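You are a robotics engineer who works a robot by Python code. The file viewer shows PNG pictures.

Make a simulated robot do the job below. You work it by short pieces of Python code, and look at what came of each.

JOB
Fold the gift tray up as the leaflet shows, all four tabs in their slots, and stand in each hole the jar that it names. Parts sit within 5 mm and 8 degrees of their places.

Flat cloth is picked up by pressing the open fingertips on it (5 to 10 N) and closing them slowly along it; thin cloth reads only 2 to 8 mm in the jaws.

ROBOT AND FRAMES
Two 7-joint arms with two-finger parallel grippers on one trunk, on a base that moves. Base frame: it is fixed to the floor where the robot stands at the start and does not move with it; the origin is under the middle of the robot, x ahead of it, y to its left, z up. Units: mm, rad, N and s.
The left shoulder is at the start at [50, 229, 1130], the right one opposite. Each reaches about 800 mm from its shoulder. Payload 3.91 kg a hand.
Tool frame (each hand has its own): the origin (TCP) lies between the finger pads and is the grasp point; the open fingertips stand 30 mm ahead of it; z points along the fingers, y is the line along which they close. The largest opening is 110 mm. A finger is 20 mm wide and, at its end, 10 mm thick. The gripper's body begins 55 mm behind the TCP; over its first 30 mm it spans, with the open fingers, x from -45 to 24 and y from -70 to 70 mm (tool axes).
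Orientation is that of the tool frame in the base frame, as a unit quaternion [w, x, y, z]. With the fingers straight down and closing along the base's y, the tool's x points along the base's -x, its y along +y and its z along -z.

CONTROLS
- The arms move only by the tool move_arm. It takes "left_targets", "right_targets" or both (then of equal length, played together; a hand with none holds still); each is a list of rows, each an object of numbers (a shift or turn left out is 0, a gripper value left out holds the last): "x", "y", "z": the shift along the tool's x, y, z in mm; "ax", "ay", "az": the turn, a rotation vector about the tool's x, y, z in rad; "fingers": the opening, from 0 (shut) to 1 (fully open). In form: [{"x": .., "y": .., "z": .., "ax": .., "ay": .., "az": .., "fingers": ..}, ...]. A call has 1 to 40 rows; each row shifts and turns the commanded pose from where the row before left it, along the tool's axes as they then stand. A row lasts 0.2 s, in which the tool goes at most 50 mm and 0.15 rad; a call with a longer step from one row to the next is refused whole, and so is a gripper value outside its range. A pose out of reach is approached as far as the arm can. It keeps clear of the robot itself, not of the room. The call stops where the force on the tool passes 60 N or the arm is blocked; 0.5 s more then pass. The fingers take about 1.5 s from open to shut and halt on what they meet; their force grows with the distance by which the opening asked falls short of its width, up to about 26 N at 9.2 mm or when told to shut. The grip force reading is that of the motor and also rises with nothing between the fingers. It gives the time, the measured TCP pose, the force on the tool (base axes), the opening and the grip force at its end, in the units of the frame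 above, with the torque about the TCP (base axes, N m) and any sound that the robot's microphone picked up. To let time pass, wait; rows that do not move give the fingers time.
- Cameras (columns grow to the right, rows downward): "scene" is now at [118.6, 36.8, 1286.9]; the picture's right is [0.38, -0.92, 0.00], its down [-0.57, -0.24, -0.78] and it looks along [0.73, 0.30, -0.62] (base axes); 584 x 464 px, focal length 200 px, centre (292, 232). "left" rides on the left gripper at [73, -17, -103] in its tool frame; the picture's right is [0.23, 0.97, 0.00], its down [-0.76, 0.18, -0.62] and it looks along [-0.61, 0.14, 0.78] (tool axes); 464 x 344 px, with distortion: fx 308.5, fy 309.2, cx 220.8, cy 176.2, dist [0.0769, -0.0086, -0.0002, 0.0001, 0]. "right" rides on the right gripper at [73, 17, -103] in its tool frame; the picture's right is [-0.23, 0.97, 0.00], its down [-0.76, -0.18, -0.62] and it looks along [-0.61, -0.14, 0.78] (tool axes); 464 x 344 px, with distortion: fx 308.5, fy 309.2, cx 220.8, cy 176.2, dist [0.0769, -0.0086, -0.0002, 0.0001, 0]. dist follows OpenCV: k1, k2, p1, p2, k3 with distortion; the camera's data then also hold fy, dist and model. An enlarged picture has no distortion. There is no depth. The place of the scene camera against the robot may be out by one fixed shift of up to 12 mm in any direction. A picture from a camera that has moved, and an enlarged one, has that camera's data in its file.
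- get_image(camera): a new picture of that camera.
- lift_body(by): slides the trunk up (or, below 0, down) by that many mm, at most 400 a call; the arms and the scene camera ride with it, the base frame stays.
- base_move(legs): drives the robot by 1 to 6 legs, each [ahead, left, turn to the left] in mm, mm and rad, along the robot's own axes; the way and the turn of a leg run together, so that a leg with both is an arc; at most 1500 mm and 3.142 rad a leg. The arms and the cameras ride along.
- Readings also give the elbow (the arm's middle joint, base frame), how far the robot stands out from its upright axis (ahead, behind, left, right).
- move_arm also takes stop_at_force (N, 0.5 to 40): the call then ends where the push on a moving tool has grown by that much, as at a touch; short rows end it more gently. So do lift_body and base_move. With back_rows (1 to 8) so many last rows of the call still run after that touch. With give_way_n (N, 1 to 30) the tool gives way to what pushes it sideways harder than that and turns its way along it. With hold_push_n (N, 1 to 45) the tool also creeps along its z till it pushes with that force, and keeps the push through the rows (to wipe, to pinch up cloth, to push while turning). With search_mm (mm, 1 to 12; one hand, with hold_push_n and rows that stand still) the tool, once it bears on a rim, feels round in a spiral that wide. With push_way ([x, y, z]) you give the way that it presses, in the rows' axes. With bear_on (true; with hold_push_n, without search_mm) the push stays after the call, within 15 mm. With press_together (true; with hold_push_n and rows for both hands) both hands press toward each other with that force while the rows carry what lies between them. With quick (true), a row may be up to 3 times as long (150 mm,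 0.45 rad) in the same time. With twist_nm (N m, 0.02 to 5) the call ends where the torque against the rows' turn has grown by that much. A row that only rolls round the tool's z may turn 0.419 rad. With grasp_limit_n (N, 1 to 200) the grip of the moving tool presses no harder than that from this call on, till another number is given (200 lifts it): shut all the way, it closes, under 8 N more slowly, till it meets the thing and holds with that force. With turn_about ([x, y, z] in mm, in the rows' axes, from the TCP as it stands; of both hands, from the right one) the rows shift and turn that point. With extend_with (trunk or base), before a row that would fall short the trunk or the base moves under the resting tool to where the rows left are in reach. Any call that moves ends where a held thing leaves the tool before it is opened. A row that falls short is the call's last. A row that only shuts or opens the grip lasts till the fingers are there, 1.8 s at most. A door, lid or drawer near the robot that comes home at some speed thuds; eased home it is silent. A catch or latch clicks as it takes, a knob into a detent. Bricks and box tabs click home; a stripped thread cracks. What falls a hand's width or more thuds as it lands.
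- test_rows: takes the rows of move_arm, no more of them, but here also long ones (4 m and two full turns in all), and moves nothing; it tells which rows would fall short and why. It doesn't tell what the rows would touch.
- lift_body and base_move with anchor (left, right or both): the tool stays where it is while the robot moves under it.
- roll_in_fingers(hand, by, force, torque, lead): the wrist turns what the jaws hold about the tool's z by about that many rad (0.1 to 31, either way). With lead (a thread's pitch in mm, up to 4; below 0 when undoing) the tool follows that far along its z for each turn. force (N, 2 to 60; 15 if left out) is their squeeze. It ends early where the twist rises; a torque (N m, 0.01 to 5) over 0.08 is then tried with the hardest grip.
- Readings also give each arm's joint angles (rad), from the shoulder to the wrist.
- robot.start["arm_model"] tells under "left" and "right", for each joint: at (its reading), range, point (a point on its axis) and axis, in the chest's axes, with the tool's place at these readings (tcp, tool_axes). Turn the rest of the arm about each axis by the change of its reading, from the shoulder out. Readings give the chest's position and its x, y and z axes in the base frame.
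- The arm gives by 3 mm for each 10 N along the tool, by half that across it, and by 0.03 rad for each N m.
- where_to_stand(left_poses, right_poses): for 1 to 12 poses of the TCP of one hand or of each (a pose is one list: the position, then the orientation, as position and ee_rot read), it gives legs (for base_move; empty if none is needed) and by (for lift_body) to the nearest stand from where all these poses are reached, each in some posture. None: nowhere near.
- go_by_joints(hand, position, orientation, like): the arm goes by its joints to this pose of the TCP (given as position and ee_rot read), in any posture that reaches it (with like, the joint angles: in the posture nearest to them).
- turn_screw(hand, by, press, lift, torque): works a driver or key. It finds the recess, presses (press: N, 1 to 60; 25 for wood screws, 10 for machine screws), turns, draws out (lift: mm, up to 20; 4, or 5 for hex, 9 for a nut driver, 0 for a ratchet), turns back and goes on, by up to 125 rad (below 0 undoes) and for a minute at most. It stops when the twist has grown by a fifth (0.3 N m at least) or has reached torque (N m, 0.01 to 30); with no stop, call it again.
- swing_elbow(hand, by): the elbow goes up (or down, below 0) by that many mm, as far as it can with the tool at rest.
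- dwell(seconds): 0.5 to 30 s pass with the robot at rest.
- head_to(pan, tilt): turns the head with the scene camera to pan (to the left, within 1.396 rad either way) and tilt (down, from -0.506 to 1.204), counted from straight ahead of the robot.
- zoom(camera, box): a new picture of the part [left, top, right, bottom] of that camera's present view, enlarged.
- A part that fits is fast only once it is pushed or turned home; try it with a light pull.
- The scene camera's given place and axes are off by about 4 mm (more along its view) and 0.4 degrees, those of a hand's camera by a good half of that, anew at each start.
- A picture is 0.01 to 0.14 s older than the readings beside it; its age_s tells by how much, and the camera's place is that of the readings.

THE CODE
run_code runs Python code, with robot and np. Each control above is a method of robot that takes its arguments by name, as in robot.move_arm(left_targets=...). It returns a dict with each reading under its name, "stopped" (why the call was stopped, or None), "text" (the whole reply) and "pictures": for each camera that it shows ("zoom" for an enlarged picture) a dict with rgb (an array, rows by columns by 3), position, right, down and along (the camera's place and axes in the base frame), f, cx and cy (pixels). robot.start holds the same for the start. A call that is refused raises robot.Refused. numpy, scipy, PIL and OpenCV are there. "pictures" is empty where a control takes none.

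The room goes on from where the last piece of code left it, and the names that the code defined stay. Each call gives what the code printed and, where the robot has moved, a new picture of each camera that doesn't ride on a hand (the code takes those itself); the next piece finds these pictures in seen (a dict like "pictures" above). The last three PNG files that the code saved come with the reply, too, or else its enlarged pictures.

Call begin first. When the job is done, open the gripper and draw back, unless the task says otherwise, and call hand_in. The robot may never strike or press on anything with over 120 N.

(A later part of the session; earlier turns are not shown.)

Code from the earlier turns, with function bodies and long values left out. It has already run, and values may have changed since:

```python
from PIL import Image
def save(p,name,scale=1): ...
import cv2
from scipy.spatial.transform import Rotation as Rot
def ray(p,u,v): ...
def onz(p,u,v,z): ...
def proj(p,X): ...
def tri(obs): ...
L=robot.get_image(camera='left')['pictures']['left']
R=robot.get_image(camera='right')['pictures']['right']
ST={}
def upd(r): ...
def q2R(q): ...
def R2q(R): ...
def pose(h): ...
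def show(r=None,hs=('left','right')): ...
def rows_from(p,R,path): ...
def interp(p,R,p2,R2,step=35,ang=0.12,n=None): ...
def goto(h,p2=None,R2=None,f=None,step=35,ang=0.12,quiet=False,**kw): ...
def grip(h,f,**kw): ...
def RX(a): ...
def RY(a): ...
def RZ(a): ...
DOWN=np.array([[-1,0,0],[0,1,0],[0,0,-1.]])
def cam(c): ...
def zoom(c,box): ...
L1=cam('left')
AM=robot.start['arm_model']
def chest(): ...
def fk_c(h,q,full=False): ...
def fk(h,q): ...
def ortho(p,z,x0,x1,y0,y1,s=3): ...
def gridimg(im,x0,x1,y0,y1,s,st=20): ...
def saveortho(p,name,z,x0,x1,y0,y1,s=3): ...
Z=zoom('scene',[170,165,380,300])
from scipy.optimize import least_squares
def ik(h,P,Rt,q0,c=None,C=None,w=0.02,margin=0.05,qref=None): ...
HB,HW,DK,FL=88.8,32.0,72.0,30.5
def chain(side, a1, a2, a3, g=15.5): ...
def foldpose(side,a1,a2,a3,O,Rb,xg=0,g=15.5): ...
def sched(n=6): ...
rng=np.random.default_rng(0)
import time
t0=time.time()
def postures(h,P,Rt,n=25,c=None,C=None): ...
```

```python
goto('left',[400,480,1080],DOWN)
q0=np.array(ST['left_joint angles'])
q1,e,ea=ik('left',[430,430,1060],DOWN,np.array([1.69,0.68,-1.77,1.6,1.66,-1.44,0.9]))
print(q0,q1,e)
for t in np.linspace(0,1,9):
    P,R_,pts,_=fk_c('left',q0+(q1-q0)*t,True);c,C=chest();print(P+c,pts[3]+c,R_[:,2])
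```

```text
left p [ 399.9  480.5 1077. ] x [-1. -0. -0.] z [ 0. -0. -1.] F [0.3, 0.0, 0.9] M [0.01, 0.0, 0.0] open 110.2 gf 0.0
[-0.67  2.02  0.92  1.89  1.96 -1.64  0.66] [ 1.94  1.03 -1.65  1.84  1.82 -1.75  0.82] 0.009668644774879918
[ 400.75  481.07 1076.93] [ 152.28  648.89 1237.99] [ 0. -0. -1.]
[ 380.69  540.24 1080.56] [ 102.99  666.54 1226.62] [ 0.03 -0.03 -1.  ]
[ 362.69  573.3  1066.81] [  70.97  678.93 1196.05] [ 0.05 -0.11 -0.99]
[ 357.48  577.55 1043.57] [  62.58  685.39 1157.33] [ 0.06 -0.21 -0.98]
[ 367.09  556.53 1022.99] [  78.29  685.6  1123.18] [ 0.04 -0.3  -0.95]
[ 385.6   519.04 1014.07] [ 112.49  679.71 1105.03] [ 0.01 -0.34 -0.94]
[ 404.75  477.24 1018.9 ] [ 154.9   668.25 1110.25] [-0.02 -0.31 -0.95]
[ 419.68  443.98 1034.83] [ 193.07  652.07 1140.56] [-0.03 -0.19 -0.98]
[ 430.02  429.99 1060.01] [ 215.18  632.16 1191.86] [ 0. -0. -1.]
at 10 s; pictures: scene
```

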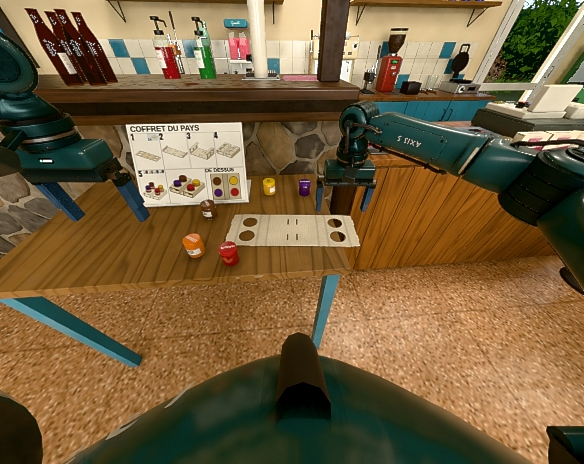

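```python
r=upd(robot.go_by_joints(hand='left',position=[430,430,1060],orientation=R2q(DOWN),like=[float(a) for a in q1]));show(r);print(ST['left_joint angles'])
goto('left',[450,345,950],DOWN)
L2=cam('left');save(L2,'a.png',2)
goto('left',[503,336,930],DOWN)
L3=cam('left');save(L3,'b.png',2)
print(ST['left_joint angles'])
```

```text
left p [ 429.5  430.  1060.3] x [-1. -0.  0.] z [ 0.   -0.01 -1.  ] F [-0.4, 0.2, -0.4] M [-0.03, 0.0, 0.01] open 110.2 gf 0.0
right p [558.6  18.3 981. ] x [-1.  0.  0.] z [ 0.  0. -1.] F [-0.1, -0.3, 0.0] M [0.02, -0.01, 0.0] open 109.8 gf 0.0
[1.89, 1.037, -1.585, 1.834, 1.803, -1.775, 0.827]
left p [450.3 344.6 948.4] x [-1.    0.01  0.  ] z [-0.    0.01 -1.  ] F [0.1, 0.7, 0.4] M [0.02, -0.01, 0.01] open 110.2 gf 0.1
left p [503.9 337.  930.8] x [-1. -0.  0.] z [-0.  0. -1.] F [0.0, 0.4, 0.2] M [0.01, 0.0, -0.02] open 110.2 gf 0.1
[1.644, 0.689, -1.689, 1.59, 1.625, -1.501, 0.899]
at 17 s; pictures: scene, a.png, b.png
```

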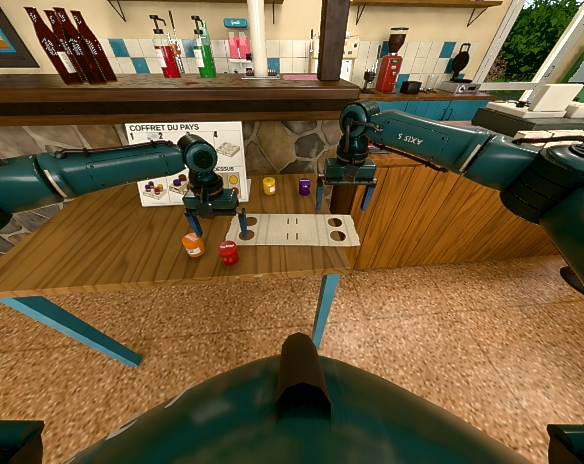

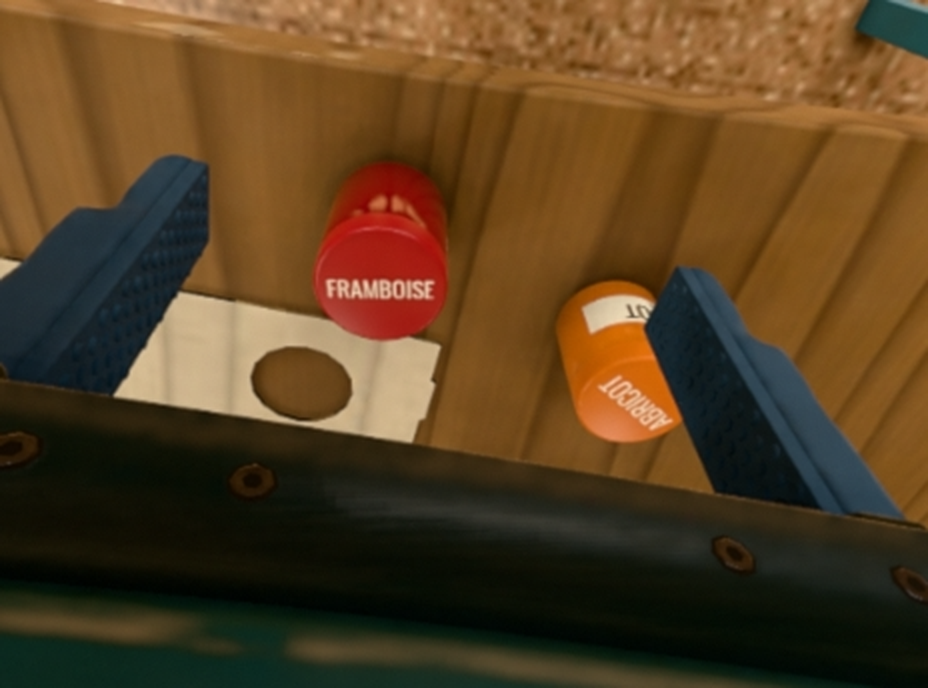

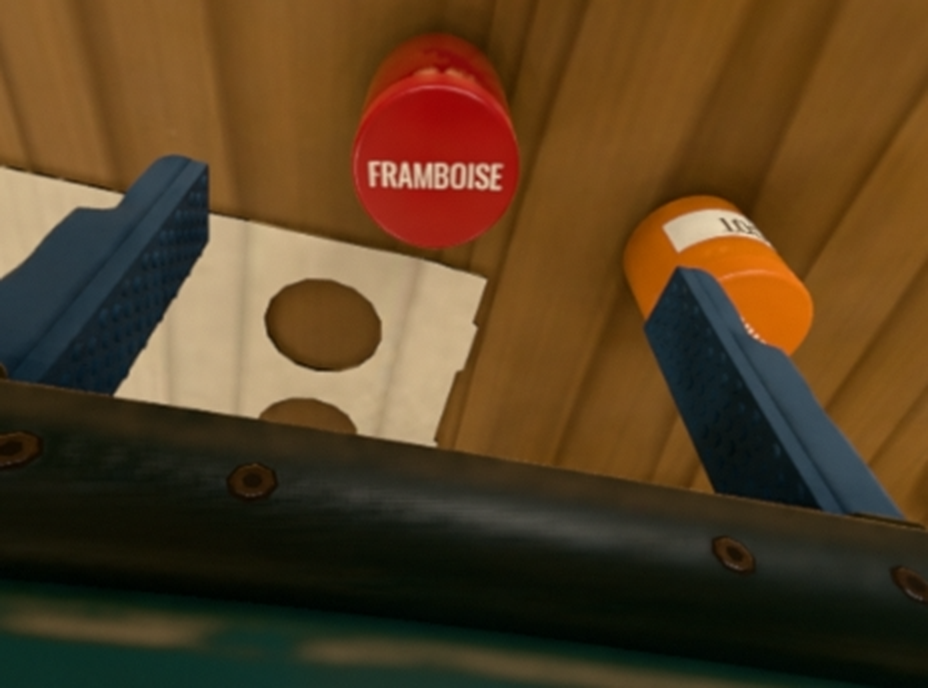

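```python
print(tri([(L2,380/2-.25,290/2-.25),(L3,435/2-.25,176/2-.25),(L1,454/2-.25,35/2-.25),(L,283/2-.25,245/2-.25)]))
a=[gridimg(ortho(p,852,460,550,290,380,5),460,550,290,380,5,10) for p in(L2,L3)]
b=[gridimg(ortho(p,800,460,550,290,380,5),460,550,290,380,5,10) for p in(L2,L3)]
Image.fromarray(np.vstack([np.hstack(a),np.hstack(b)])).save('a.png')
```

```text
(array([502.25, 335.87, 859.45]), [1.3, 0.8, 0.2, 0.6])
at 17 s; pictures: a.png
```

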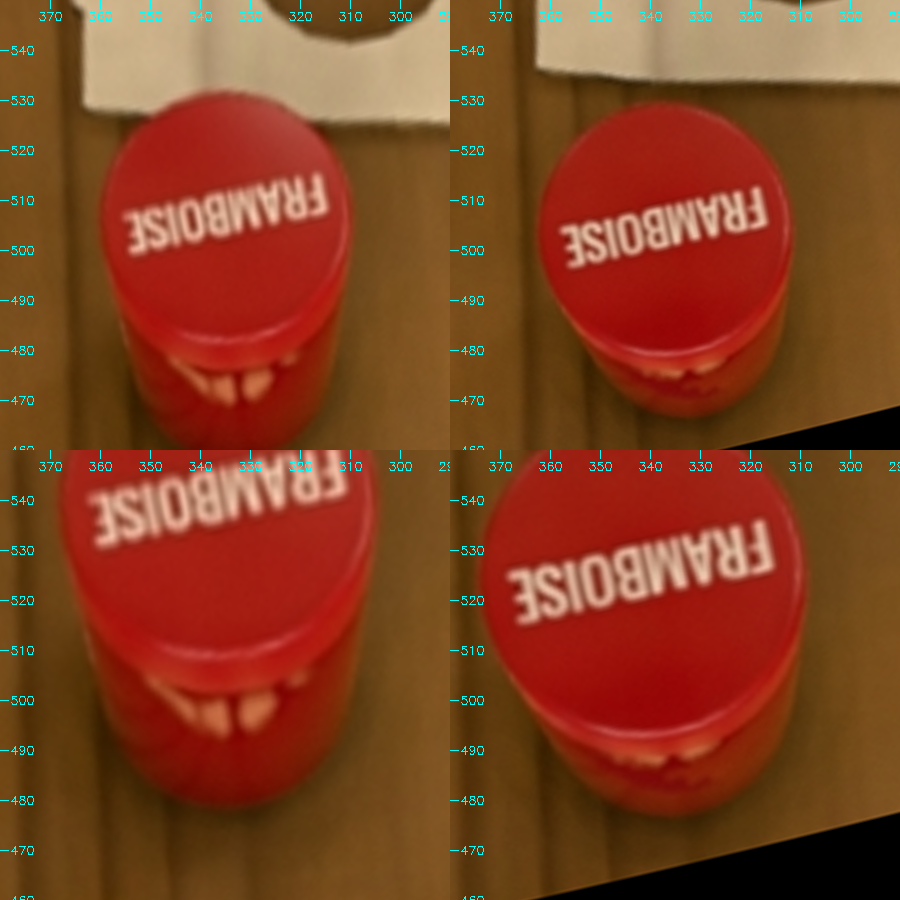

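```python
goto('left',[501.8,335.8,900],DOWN,f=0.72)
goto('left',[501.8,335.8,856],DOWN,step=12,stop_at_force=6)
grip('left',0.0,grasp_limit_n=15)
save(cam('left'),'a.png',2)
```

```text
left p [500.8 336.6 901. ] x [-1. -0.  0.] z [ 0.   -0.01 -1.  ] F [-0.1, 0.4, 0.7] M [-0.04, 0.01, -0.03] open 79.2 gf 0.0
STOPPED: stopped in row 2 (left hand): the force on the tool changed by as much as was asked; the commanded pose now lies on the row's line, as far along as the tool got
left p [502.3 336.5 889.6] x [-1. -0. -0.] z [ 0.   -0.01 -1.  ] F [-0.4, 0.0, 1.0] M [-0.04, 0.02, -0.01] open 79.2 gf 0.0
left p [502.6 335.9 888.8] x [-1.  0. -0.] z [ 0.   -0.01 -1.  ] F [0.8, -0.9, 0.1] M [0.02, 0.01, -0.01] open 0.0 gf 20.5
at 23 s; pictures: scene, a.png
```

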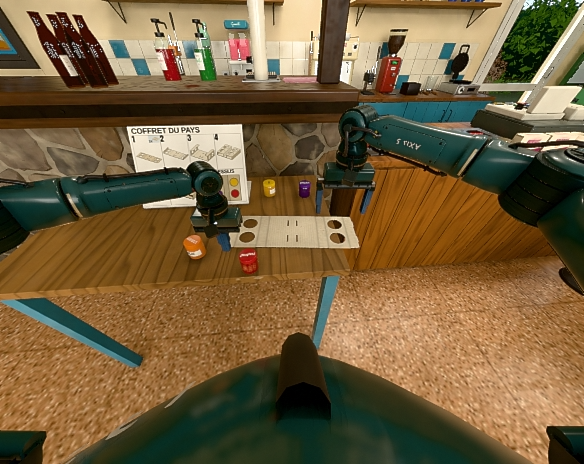

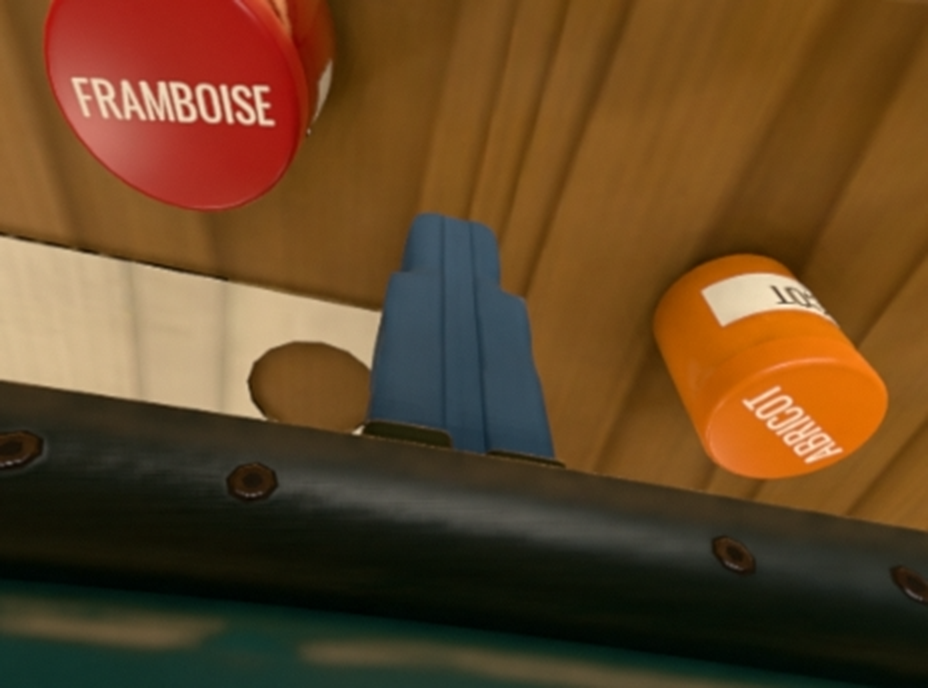

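```python
goto('left',[490,320,940],DOWN)
grip('left',1.0)
L4=cam('left');save(L4,'a.png',2)
saveortho(L4,'b.png',859,440,600,220,500,3.5)
Z=zoom('scene',[170,165,380,300]); save(Z,'c.png',1.7)
```

```text
left p [487.7 319.8 941.5] x [-1.  0. -0.] z [ 0.  0. -1.] F [0.3, 0.3, -0.9] M [0.02, 0.01, -0.01] open 0.0 gf 20.8
left p [487.6 318.7 939.8] x [-1. -0. -0.] z [ 0.  0. -1.] F [-0.5, -0.2, -0.1] M [0.01, -0.02, -0.01] open 110.1 gf 0.1
at 26 s; pictures: scene, a.png, b.png, c.png
```

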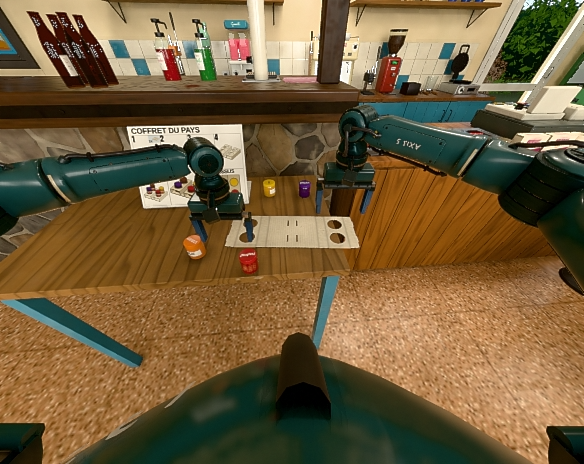

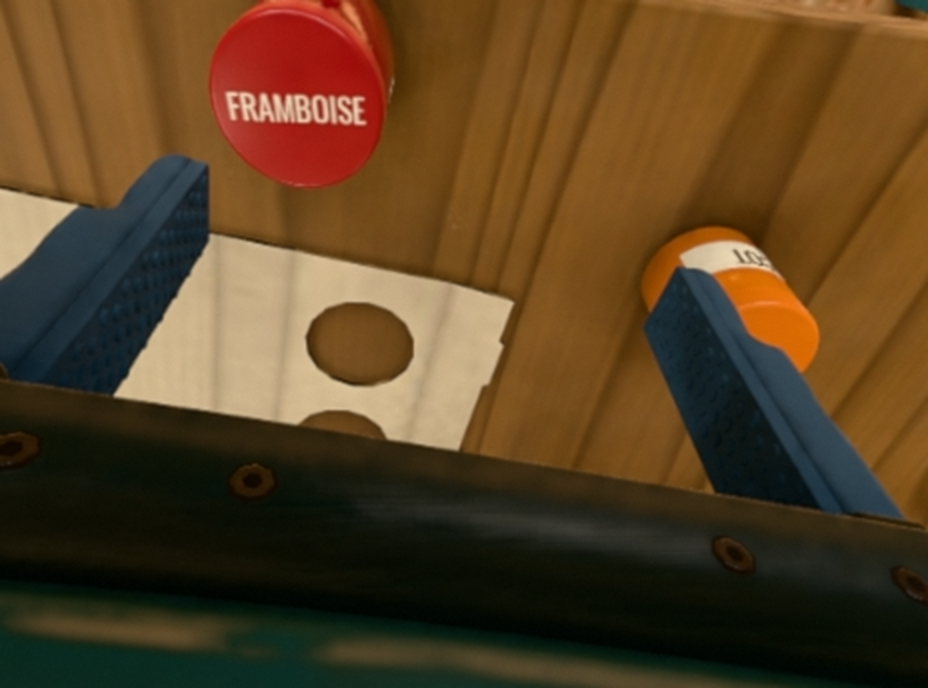

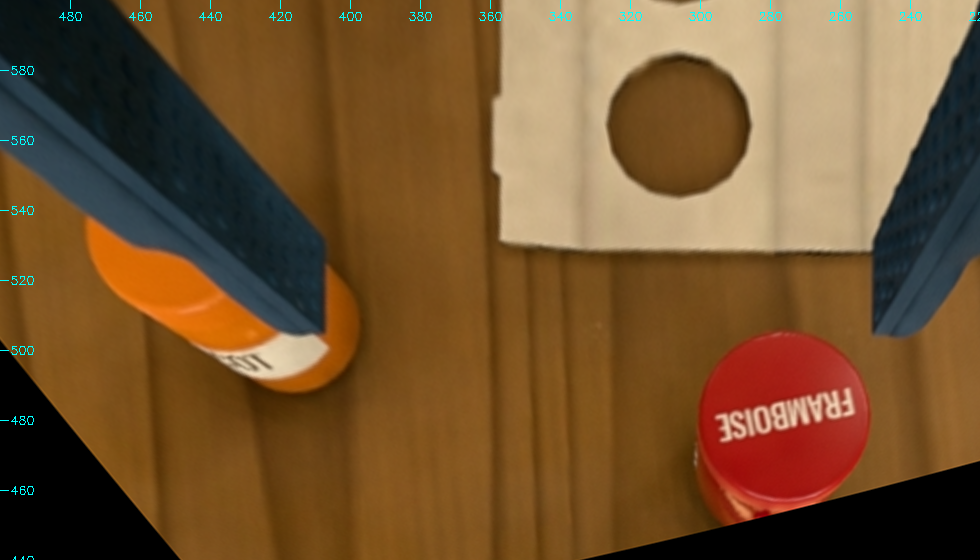

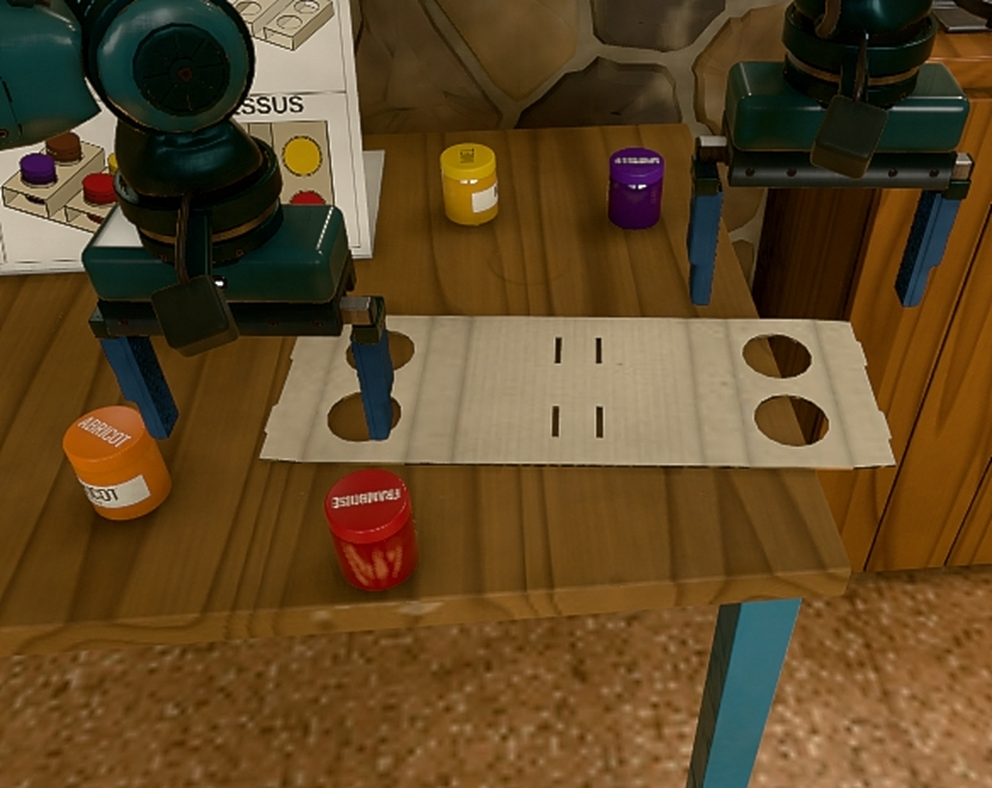

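```python
goto('left',[481.3,276,905],DOWN)
p=cam('left');save(p,'a.png',2)
saveortho(p,'b.png',859,430,540,200,350,4)
```

```text
left p [480.2 275.4 906.5] x [-1.   -0.   -0.01] z [ 0.01  0.01 -1.  ] F [0.5, -0.3, -0.3] M [-0.01, -0.02, 0.02] open 110.1 gf 0.0
at 26 s; pictures: scene, a.png, b.png
```

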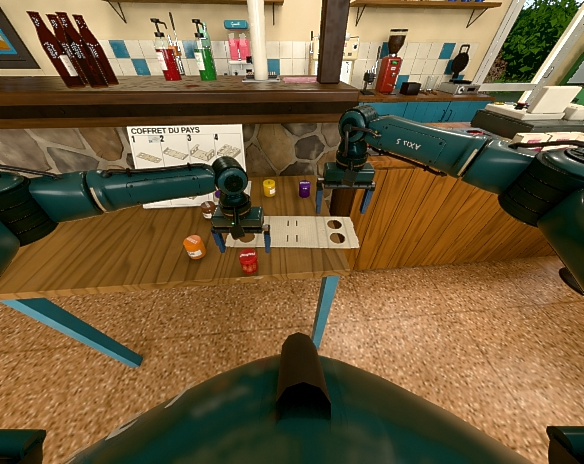

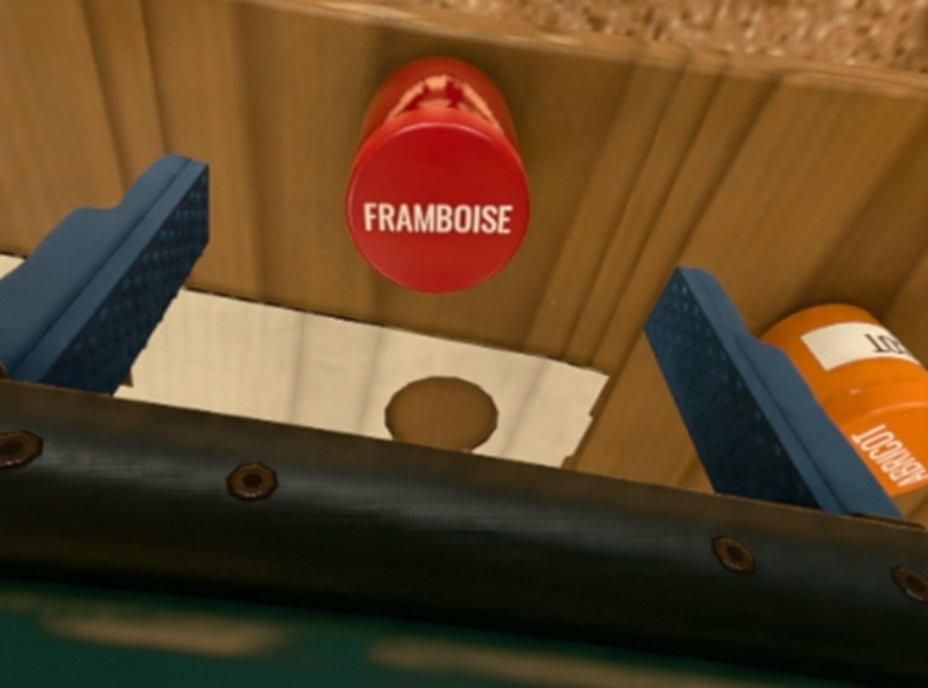

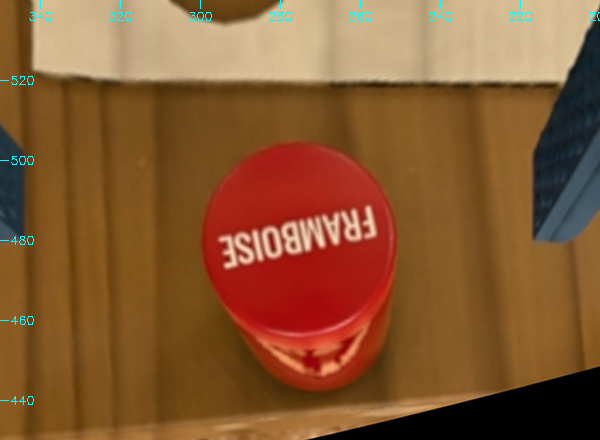

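```python
r=goto('left',[481,275.5,858],DOWN,step=12,stop_at_force=6)
save(cam('left'),'a.png',2)
if not r['stopped']:
    grip('left',0.0,grasp_limit_n=15)
    save(cam('left'),'b.png',2)
```

```text
left p [482.3 277.  856.8] x [-1.    0.01  0.  ] z [-0.  0. -1.] F [-0.1, -0.3, 0.0] M [-0.01, -0.01, -0.02] open 110.1 gf 0.1
left p [482.4 277.2 857.1] x [-1.    0.01  0.  ] z [-0.   -0.01 -1.  ] F [-0.1, -0.6, 0.1] M [0.04, -0.02, -0.01] open 49.4 gf 15.5
at 32 s; pictures: scene, a.png, b.png
```

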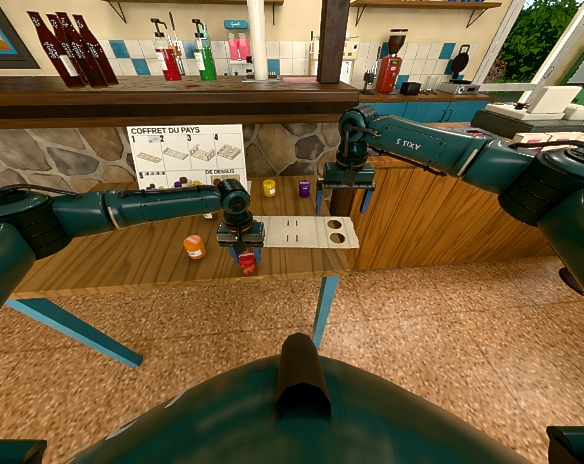

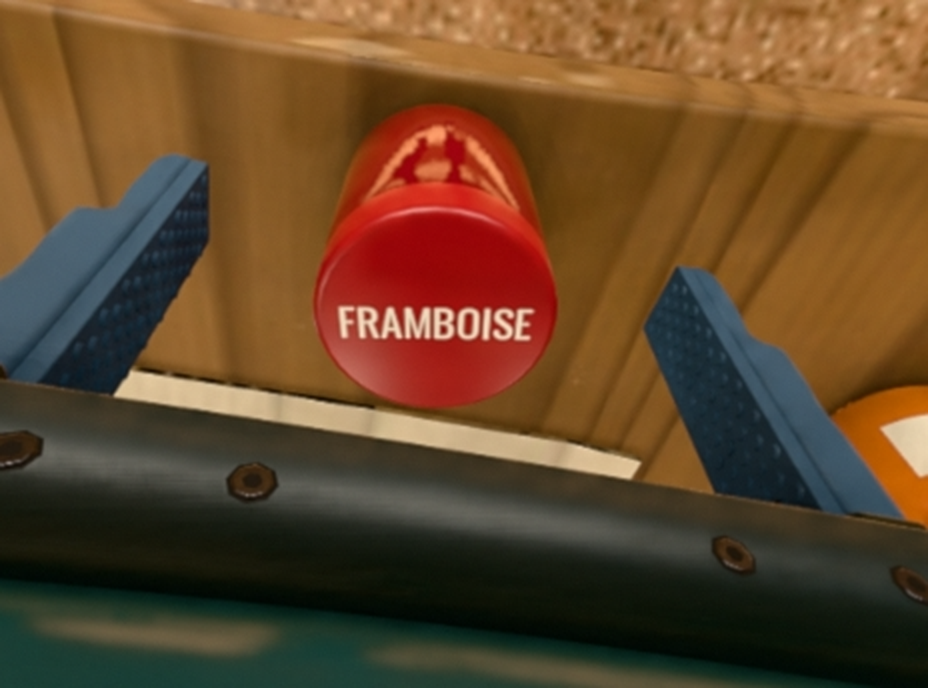

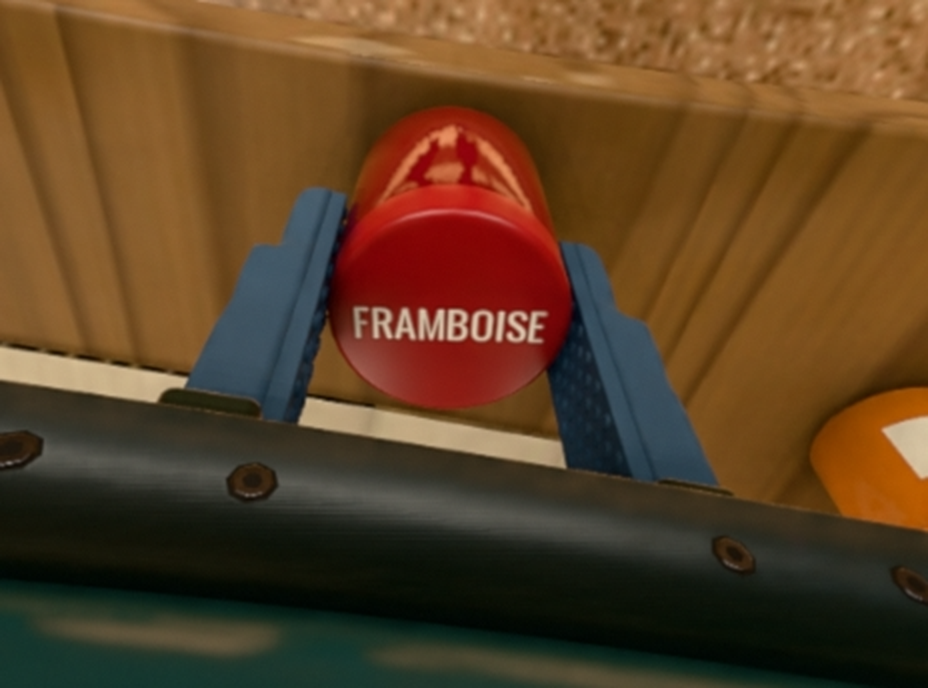

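```python
def must(r):
    if r['stopped']: raise RuntimeError(r['stopped'])
    return r
must(goto('left',[482,277,960],DOWN,step=25))
must(goto('left',[550,600,960],DOWN,step=30))
save(cam('left'),'a.png',2)
must(goto('left',[550,600,872],DOWN,step=20))
r=goto('left',[550,600,852],DOWN,step=3,stop_at_force=3)
save(cam('left'),'b.png',2)
```

```text
left p [481.7 275.  962.1] x [-1. -0.  0.] z [-0. -0. -1.] F [-0.2, 0.4, -2.3] M [0.01, -0.01, 0.0] open 49.5 gf 15.2
left p [552.2 601.2 956.4] x [-1.  0.  0.] z [-0.  0. -1.] F [0.4, -0.2, -2.3] M [0.06, -0.01, 0.02] open 49.5 gf 15.6
left p [549.4 600.7 872.9] x [-1. -0.  0.] z [-0. -0. -1.] F [0.3, 0.7, -1.8] M [0.0, 0.02, 0.01] open 49.5 gf 15.3
STOPPED: stopped in row 7 (left hand): the force on the tool changed by as much as was asked; the commanded pose now lies on the row's line, as far along as the tool got
left p [549.1 601.3 858.6] x [-1.  0. -0.] z [ 0. -0. -1.] F [0.3, -0.7, -2.3] M [0.03, -0.04, -0.01] open 49.5 gf 15.2
at 39 s; pictures: scene, a.png, b.png
```

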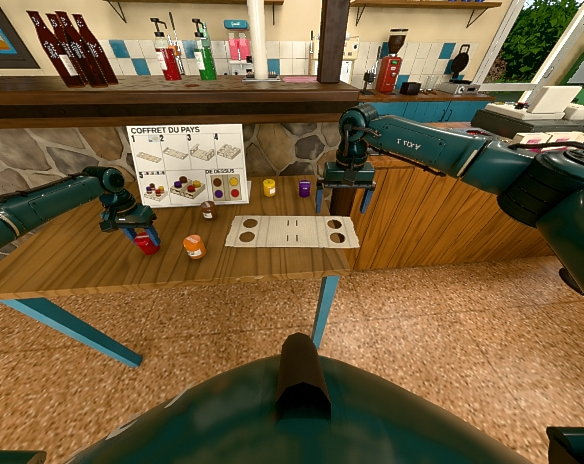

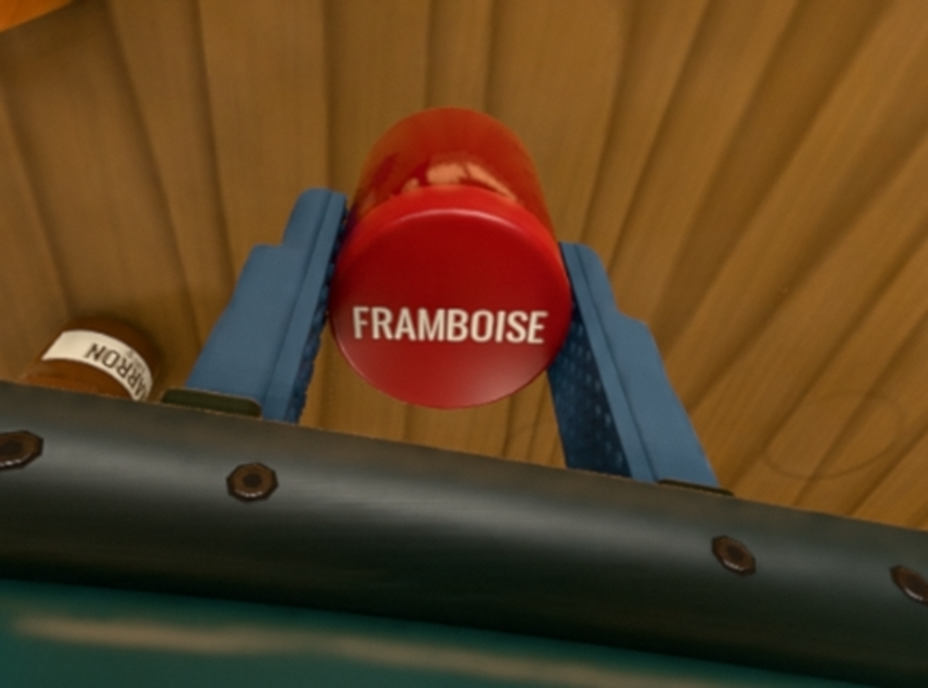

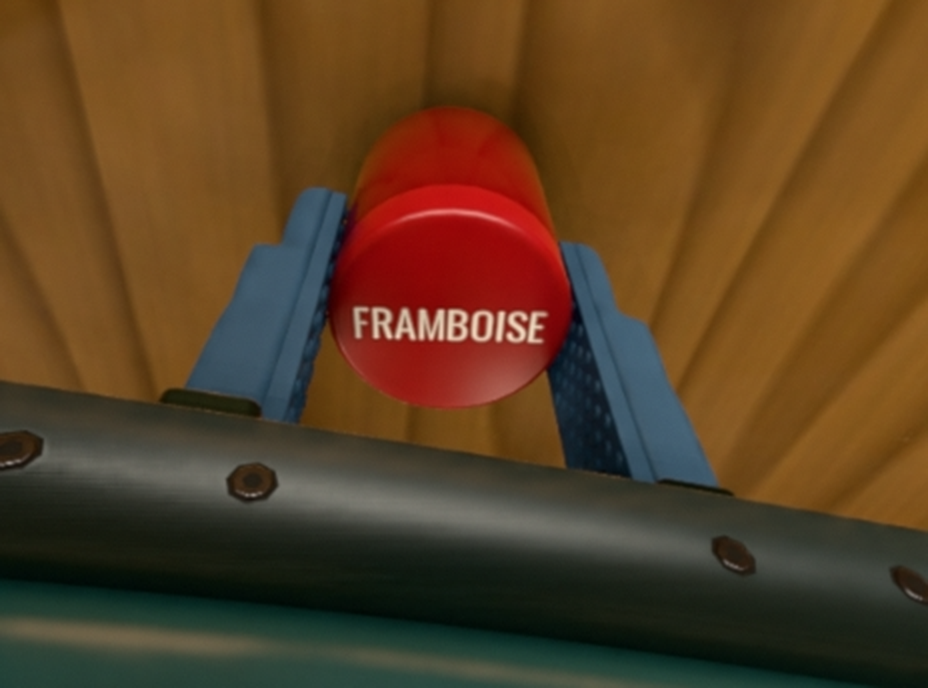

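```python
def rel(h,d,w=None,f=None,n=1,quiet=False,**kw):
    # base-frame shift d (and base-frame rotvec w) of the commanded pose
    p,R=pose(h);R2=R if w is None else Rot.from_rotvec(w).as_matrix()@R
    rows=rows_from(p,R,interp(p,R,p+np.array(d,float),R2,n=n))
    if f is not None: rows[0]['fingers']=float(f)
    r=upd(robot.move_arm(**{h+'_targets':rows},**kw))
    if not quiet: show(r,(h,))
    return r
rel('left',[0,0,-1.5])
grip('left',0.8)
must(goto('left',[549,601,960],DOWN,step=25))
must(goto('left',[450,520,1000],DOWN))
must(goto('right',[600,150,930],DOWN))
R2_=cam('right');saveortho(R2_,'a.png',802,530,750,10,290,3.5)
must(goto('right',[644,150,850],DOWN,step=25))
r=goto('right',[644,150,822],DOWN,step=2,stop_at_force=3)
save(cam('right'),'b.png',2)
```

```text
left p [549.1 601.5 858.4] x [-1.  0. -0.] z [ 0. -0. -1.] F [-0.1, 0.7, 1.7] M [-0.05, 0.04, -0.05] open 49.5 gf 15.2
left p [548.5 598.8 857.1] x [-1.  0. -0.] z [ 0. -0. -1.] F [-0.3, 0.9, -0.9] M [0.0, 0.0, -0.04] open 88.2 gf 0.2
left p [547.8 602.2 959.6] x [-1.  0. -0.] z [ 0. -0. -1.] F [0.3, -0.1, -1.0] M [-0.02, 0.03, 0.0] open 88.2 gf 0.2
left p [ 452.5  520.1 1001.2] x [-1.   -0.01  0.  ] z [-0.  0. -1.] F [-0.4, -0.1, 1.0] M [0.02, 0.02, -0.01] open 88.2 gf 0.0
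right p [600.7 147.6 932.7] x [-1.  0.  0.] z [-0.  0. -1.] F [-0.3, -0.4, 0.0] M [-0.01, 0.0, 0.02] open 109.8 gf 0.1
  >> right hand out of reach, approached as far as the arm can: row 2 (row 2: the arm is stretched; short by 16.0 mm and 0.0 rad)
right p [614.1 150.2 902.7] x [-1.  0.  0.] z [ 0.  0. -1.] F [0.6, 0.6, -0.5] M [-0.04, 0.01, 0.02] open 109.8 gf 0.0
right p [615.3 148.3 889.8] x [-1.  0. -0.] z [ 0.  0. -1.] F [0.5, 0.4, -0.4] M [0.0, 0.0, -0.01] open 109.8 gf 0.0
at 49 s; pictures: scene, a.png, b.png
```

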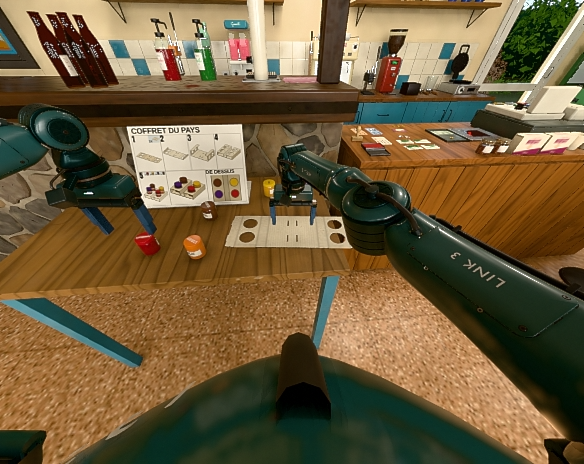

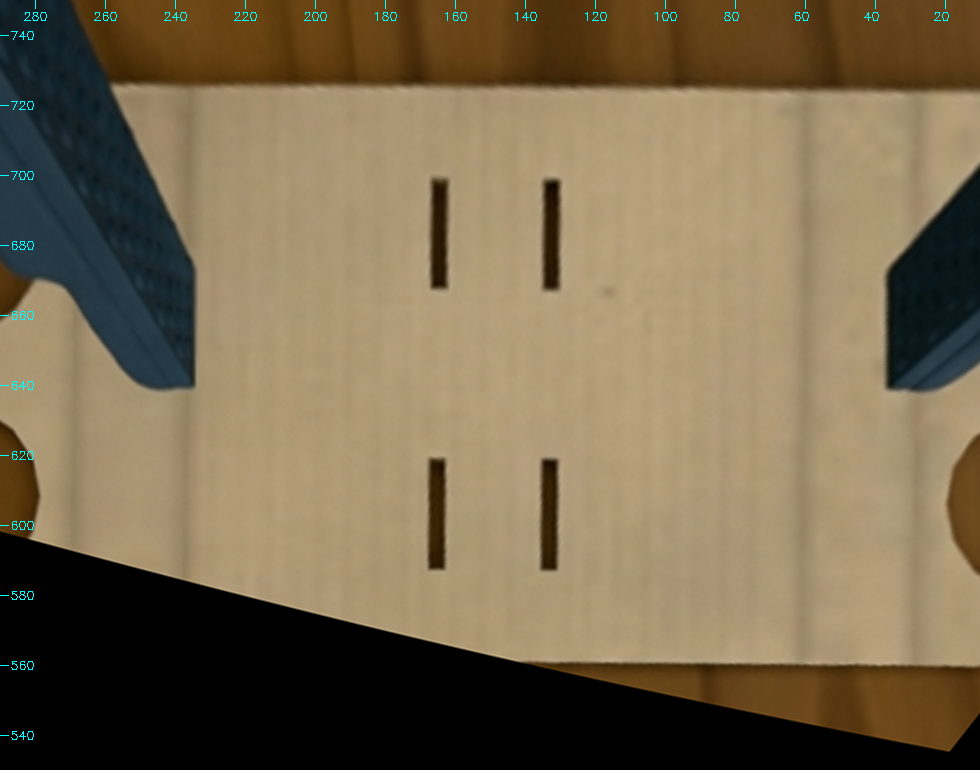

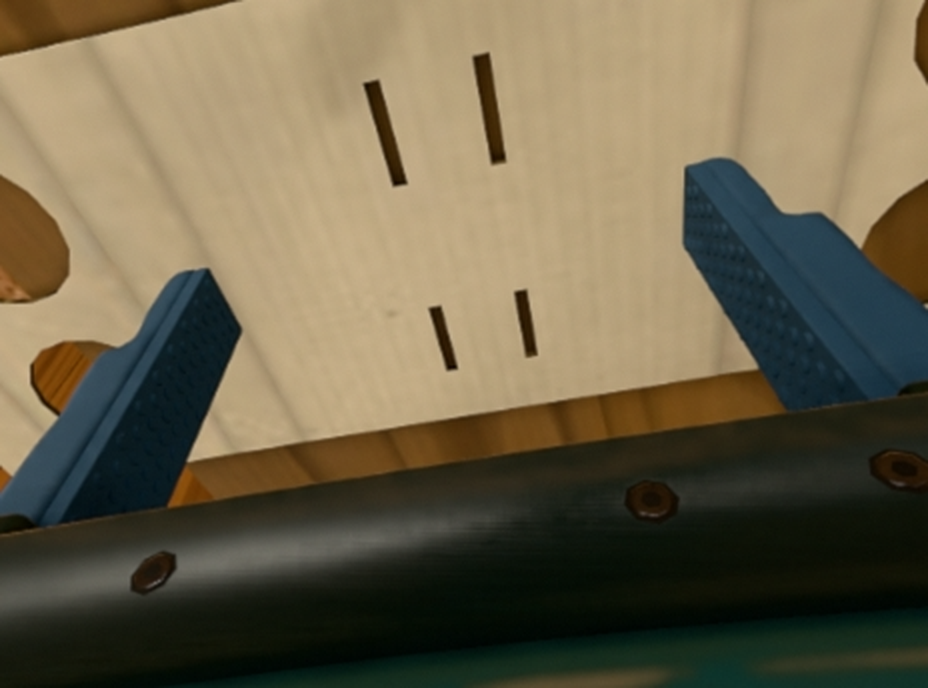

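```python
must(goto('right',[540,148,1020],DOWN))
must(goto('left',[400,520,1080],DOWN))
r=upd(robot.lift_body(by=-80));show(r)
r=upd(robot.base_move(legs=[[70,0,0]]));show(r);print(ST['chest position'],ST['right_joint angles'])
p,R_=pose('right')
print(robot.test_rows(right_targets=rows_from(p,R_,[([644,149,830],DOWN),([500,154,830],RZ(0.1)@DOWN)]))['text'])
```

```text
right p [ 542.2  148.4 1021.3] x [-1.  0. -0.] z [ 0. -0. -1.] F [0.0, -0.4, 0.0] M [0.06, 0.0, -0.01] open 109.8 gf 0.2
left p [ 398.8  519.3 1079. ] x [-1.  0. -0.] z [ 0.  0. -1.] F [-0.1, -0.9, 1.0] M [-0.01, 0.01, 0.04] open 88.2 gf 0.1
left p [399.6 518.1 998.6] x [-1.  0.  0.] z [ 0.  0. -1.] F [0.4, -0.5, -0.9] M [0.02, 0.01, 0.02] open 88.2 gf 0.0
right p [542.7 149.2 942.3] x [-1.  0. -0.] z [-0. -0. -1.] F [0.4, -0.2, 0.6] M [0.0, -0.01, -0.01] open 109.8 gf 0.0
left p [469.1 518.1 999. ] x [-1.  0.  0.] z [ 0.  0. -1.] F [0.8, -0.9, 0.3] M [0.0, -0.02, 0.01] open 88.2 gf 0.0
right p [611.2 148.2 941.5] x [-1.  0. -0.] z [-0. -0. -1.] F [-0.6, -0.4, -0.1] M [0.02, -0.03, 0.01] open 109.8 gf 0.2
[69.6, 146.5, 1055.9] [1.883, 0.052, -1.871, 1.042, -1.159, 1.497, -2.215]
every row is in reach
at 55 s; pictures: scene
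```

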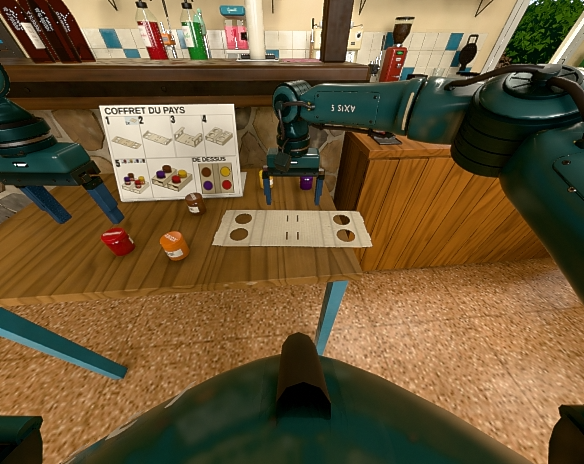

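```python
must(goto('right',[643.5,149,848],DOWN,step=25))
save(cam('right'),'a.png',2)
r=goto('right',[643.5,149,824],DOWN,step=1.5,stop_at_force=2.5)
R3=cam('right');save(R3,'b.png',2)
```

```text
right p [642.8 151.3 848.1] x [-1.  0.  0.] z [-0. -0. -1.] F [0.2, -0.3, -0.1] M [-0.02, 0.01, 0.01] open 109.8 gf 0.1
STOPPED: stopped in row 13 (right hand): the force on the tool changed by as much as was asked; the commanded pose now lies on the row's line, as far along as the tool got
right p [644.3 148.1 833.1] x [-1.  0.  0.] z [-0.  0. -1.] F [-0.7, 0.0, 0.6] M [0.06, 0.01, 0.0] open 109.8 gf 0.0
at 59 s; pictures: scene, a.png, b.png
```

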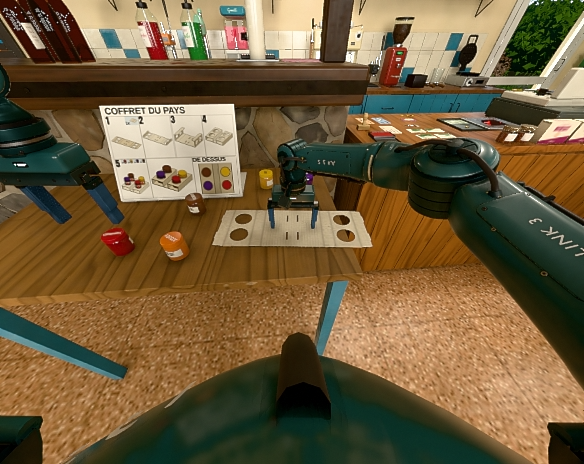

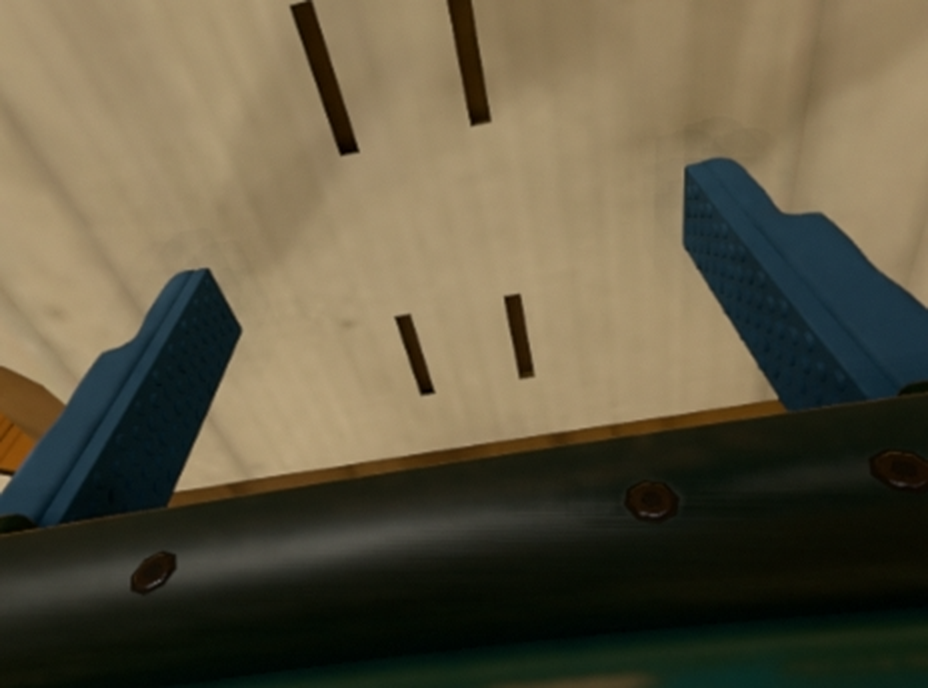

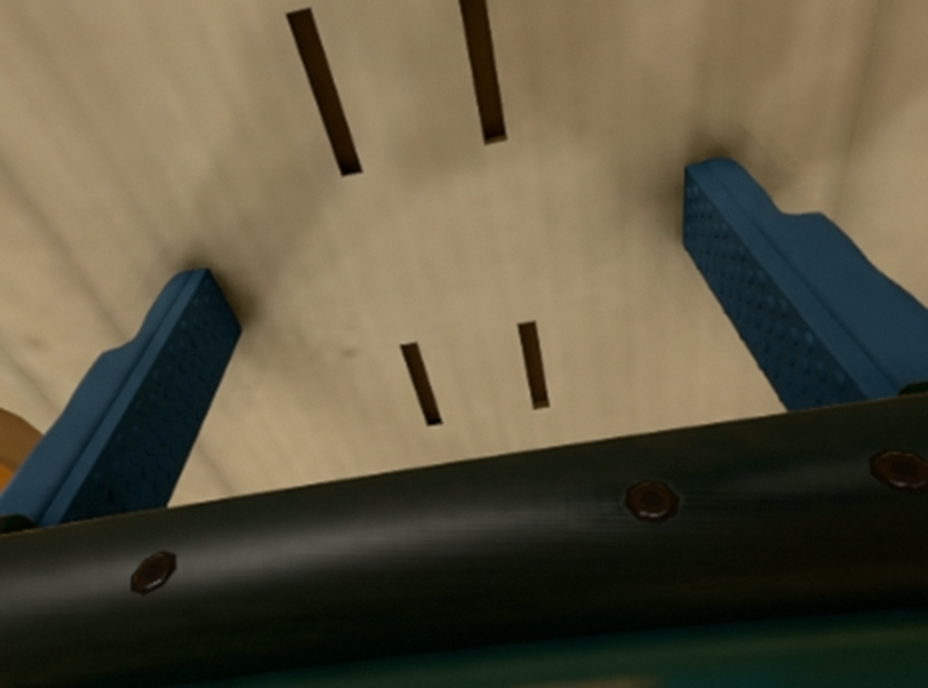

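```python
r=rel('right',[0,0,0],n=3,hold_push_n=4)
r=rel('right',[-40,2,0],w=[0,0,0.05],n=8,hold_push_n=4)
R4=cam('right');save(R4,'b.png',2)
```

```text
right p [644.3 148.2 833. ] x [-1.  0.  0.] z [-0.  0. -1.] F [-0.7, -0.6, 4.2] M [0.04, -0.01, -0.01] open 109.7 gf 0.0
right p [603.7 149.3 831.7] x [-1.   -0.05 -0.  ] z [ 0.  0. -1.] F [1.4, -0.8, 6.3] M [-0.03, -0.12, 0.02] open 109.8 gf 0.0
at 62 s; pictures: scene, b.png
```

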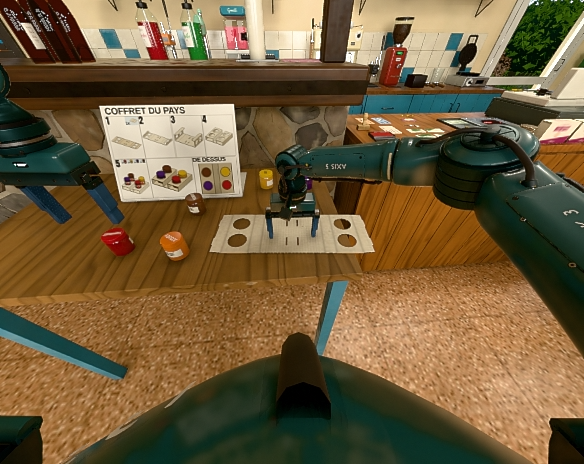

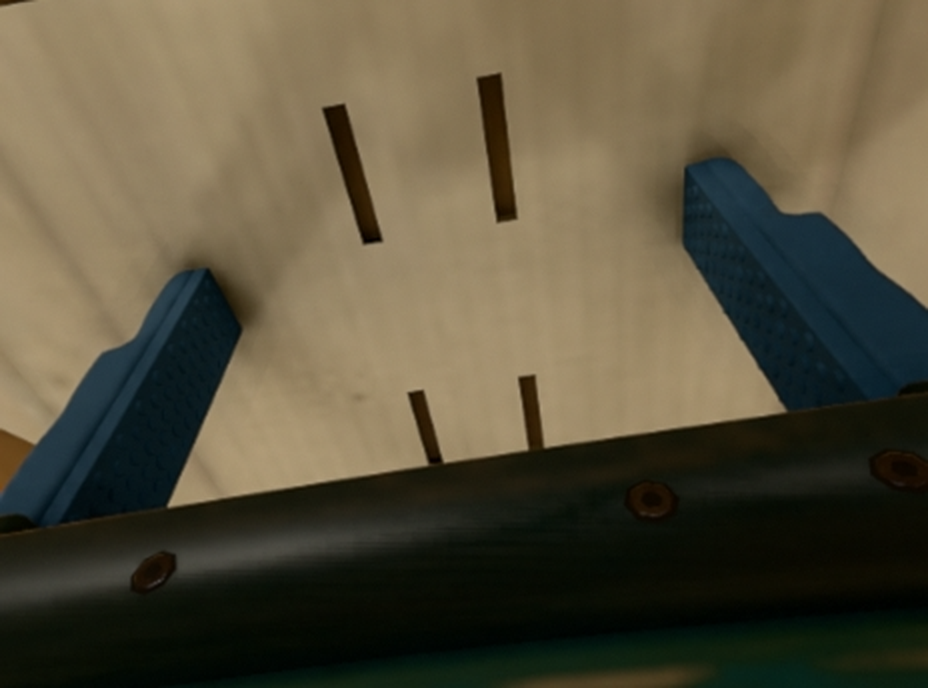

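```python
def slots(p,cx,cy,z=803,hx=90,hy=40,s=6):
    x0,x1,y0,y1=cx-hx,cx+hx,cy-hy,cy+hy
    im=ortho(p,z,x0,x1,y0,y1,s).astype(float);g=im[...,2]*0.5+im[...,1]*0.5
    bg=cv2.morphologyEx(g,cv2.MORPH_CLOSE,np.ones((1,10*s+1)))
    m=((g<0.6*bg)&(bg>60)).astype(np.uint8)
    n,lab,st,ce=cv2.connectedComponentsWithStats(m);out=[]
    for i in range(1,n):
        if st[i,4]<30*s*s or st[i,4]>220*s*s: continue
        r_,c_=np.nonzero(lab==i);P=np.stack([x1-r_/s,y1-c_/s],1);c=P.mean(0)
        w,V=np.linalg.eigh(np.cov(P.T));d=V[:,1]*np.sign(V[0,1]);t=(P-c)@d
        out.append(dict(c=c,ang=np.degrees(np.arctan2(d[1],d[0])),len=np.sqrt(12*w[1]),wid=np.sqrt(12*w[0]),near=c+d*t.min(),far=c+d*t.max()))
    return out
def pslots(*a,**k):
    o=slots(*a,**k)
    for s_ in o: print('  slot',s_['c'],'ang %.2f len %.1f wid %.1f'%(s_['ang'],s_['len'],s_['wid']))
    return o
pslots(R2_,644,149);print();pslots(R3,644,149);print();pslots(R4,620,149)
r=rel('right',[0,0,0],n=3,hold_push_n=9)
r=rel('right',[-30,1,0],w=[0,0,0.05],n=14,hold_push_n=9)
R5=cam('right');save(R5,'b.png',2);pslots(R5,595,149);
```

```text
slot [682.61 164.64] ang -0.47 len 31.2 wid 4.7
  slot [682.37 132.71] ang -0.32 len 31.2 wid 4.7
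  slot [602.93 165.31] ang -0.35 len 31.5 wid 4.7
  slot [602.75 133.3 ] ang -0.39 len 31.5 wid 4.7

  slot [683.92 165.07] ang -0.47 len 31.4 wid 4.8
  slot [683.66 133.11] ang -0.38 len 31.4 wid 4.8
  slot [607.24 165.66] ang -0.49 len 25.7 wid 4.9
  slot [603.96 133.62] ang -0.47 len 31.8 wid 4.9

  slot [662.56 133.79] ang 0.44 len 32.1 wid 4.8
  slot [661.77 165.96] ang 0.45 len 30.9 wid 4.8
  slot [581.78 165.47] ang 0.44 len 32.1 wid 4.9
  slot [582.03 133.23] ang 0.50 len 31.9 wid 4.9
right p [603.6 149.3 831.6] x [-1.   -0.05 -0.  ] z [ 0.  0. -1.] F [-0.5, -1.0, 8.9] M [-0.06, -0.03, 0.02] open 109.8 gf 0.0
right p [576.4 150.5 832.6] x [-1.   -0.1  -0.01] z [ 0.01  0.   -1.  ] F [3.7, 0.5, 8.7] M [-0.08, -0.01, -0.01] open 109.7 gf 0.1
  slot [637.19 136.46] ang 1.88 len 27.4 wid 4.8
  slot [635.   168.39] ang 1.75 len 25.2 wid 4.7
  slot [559.4  133.98] ang 1.83 len 31.8 wid 4.8
  slot [558.34 166.03] ang 1.78 len 31.8 wid 4.9
at 66 s; pictures: scene, b.png
```

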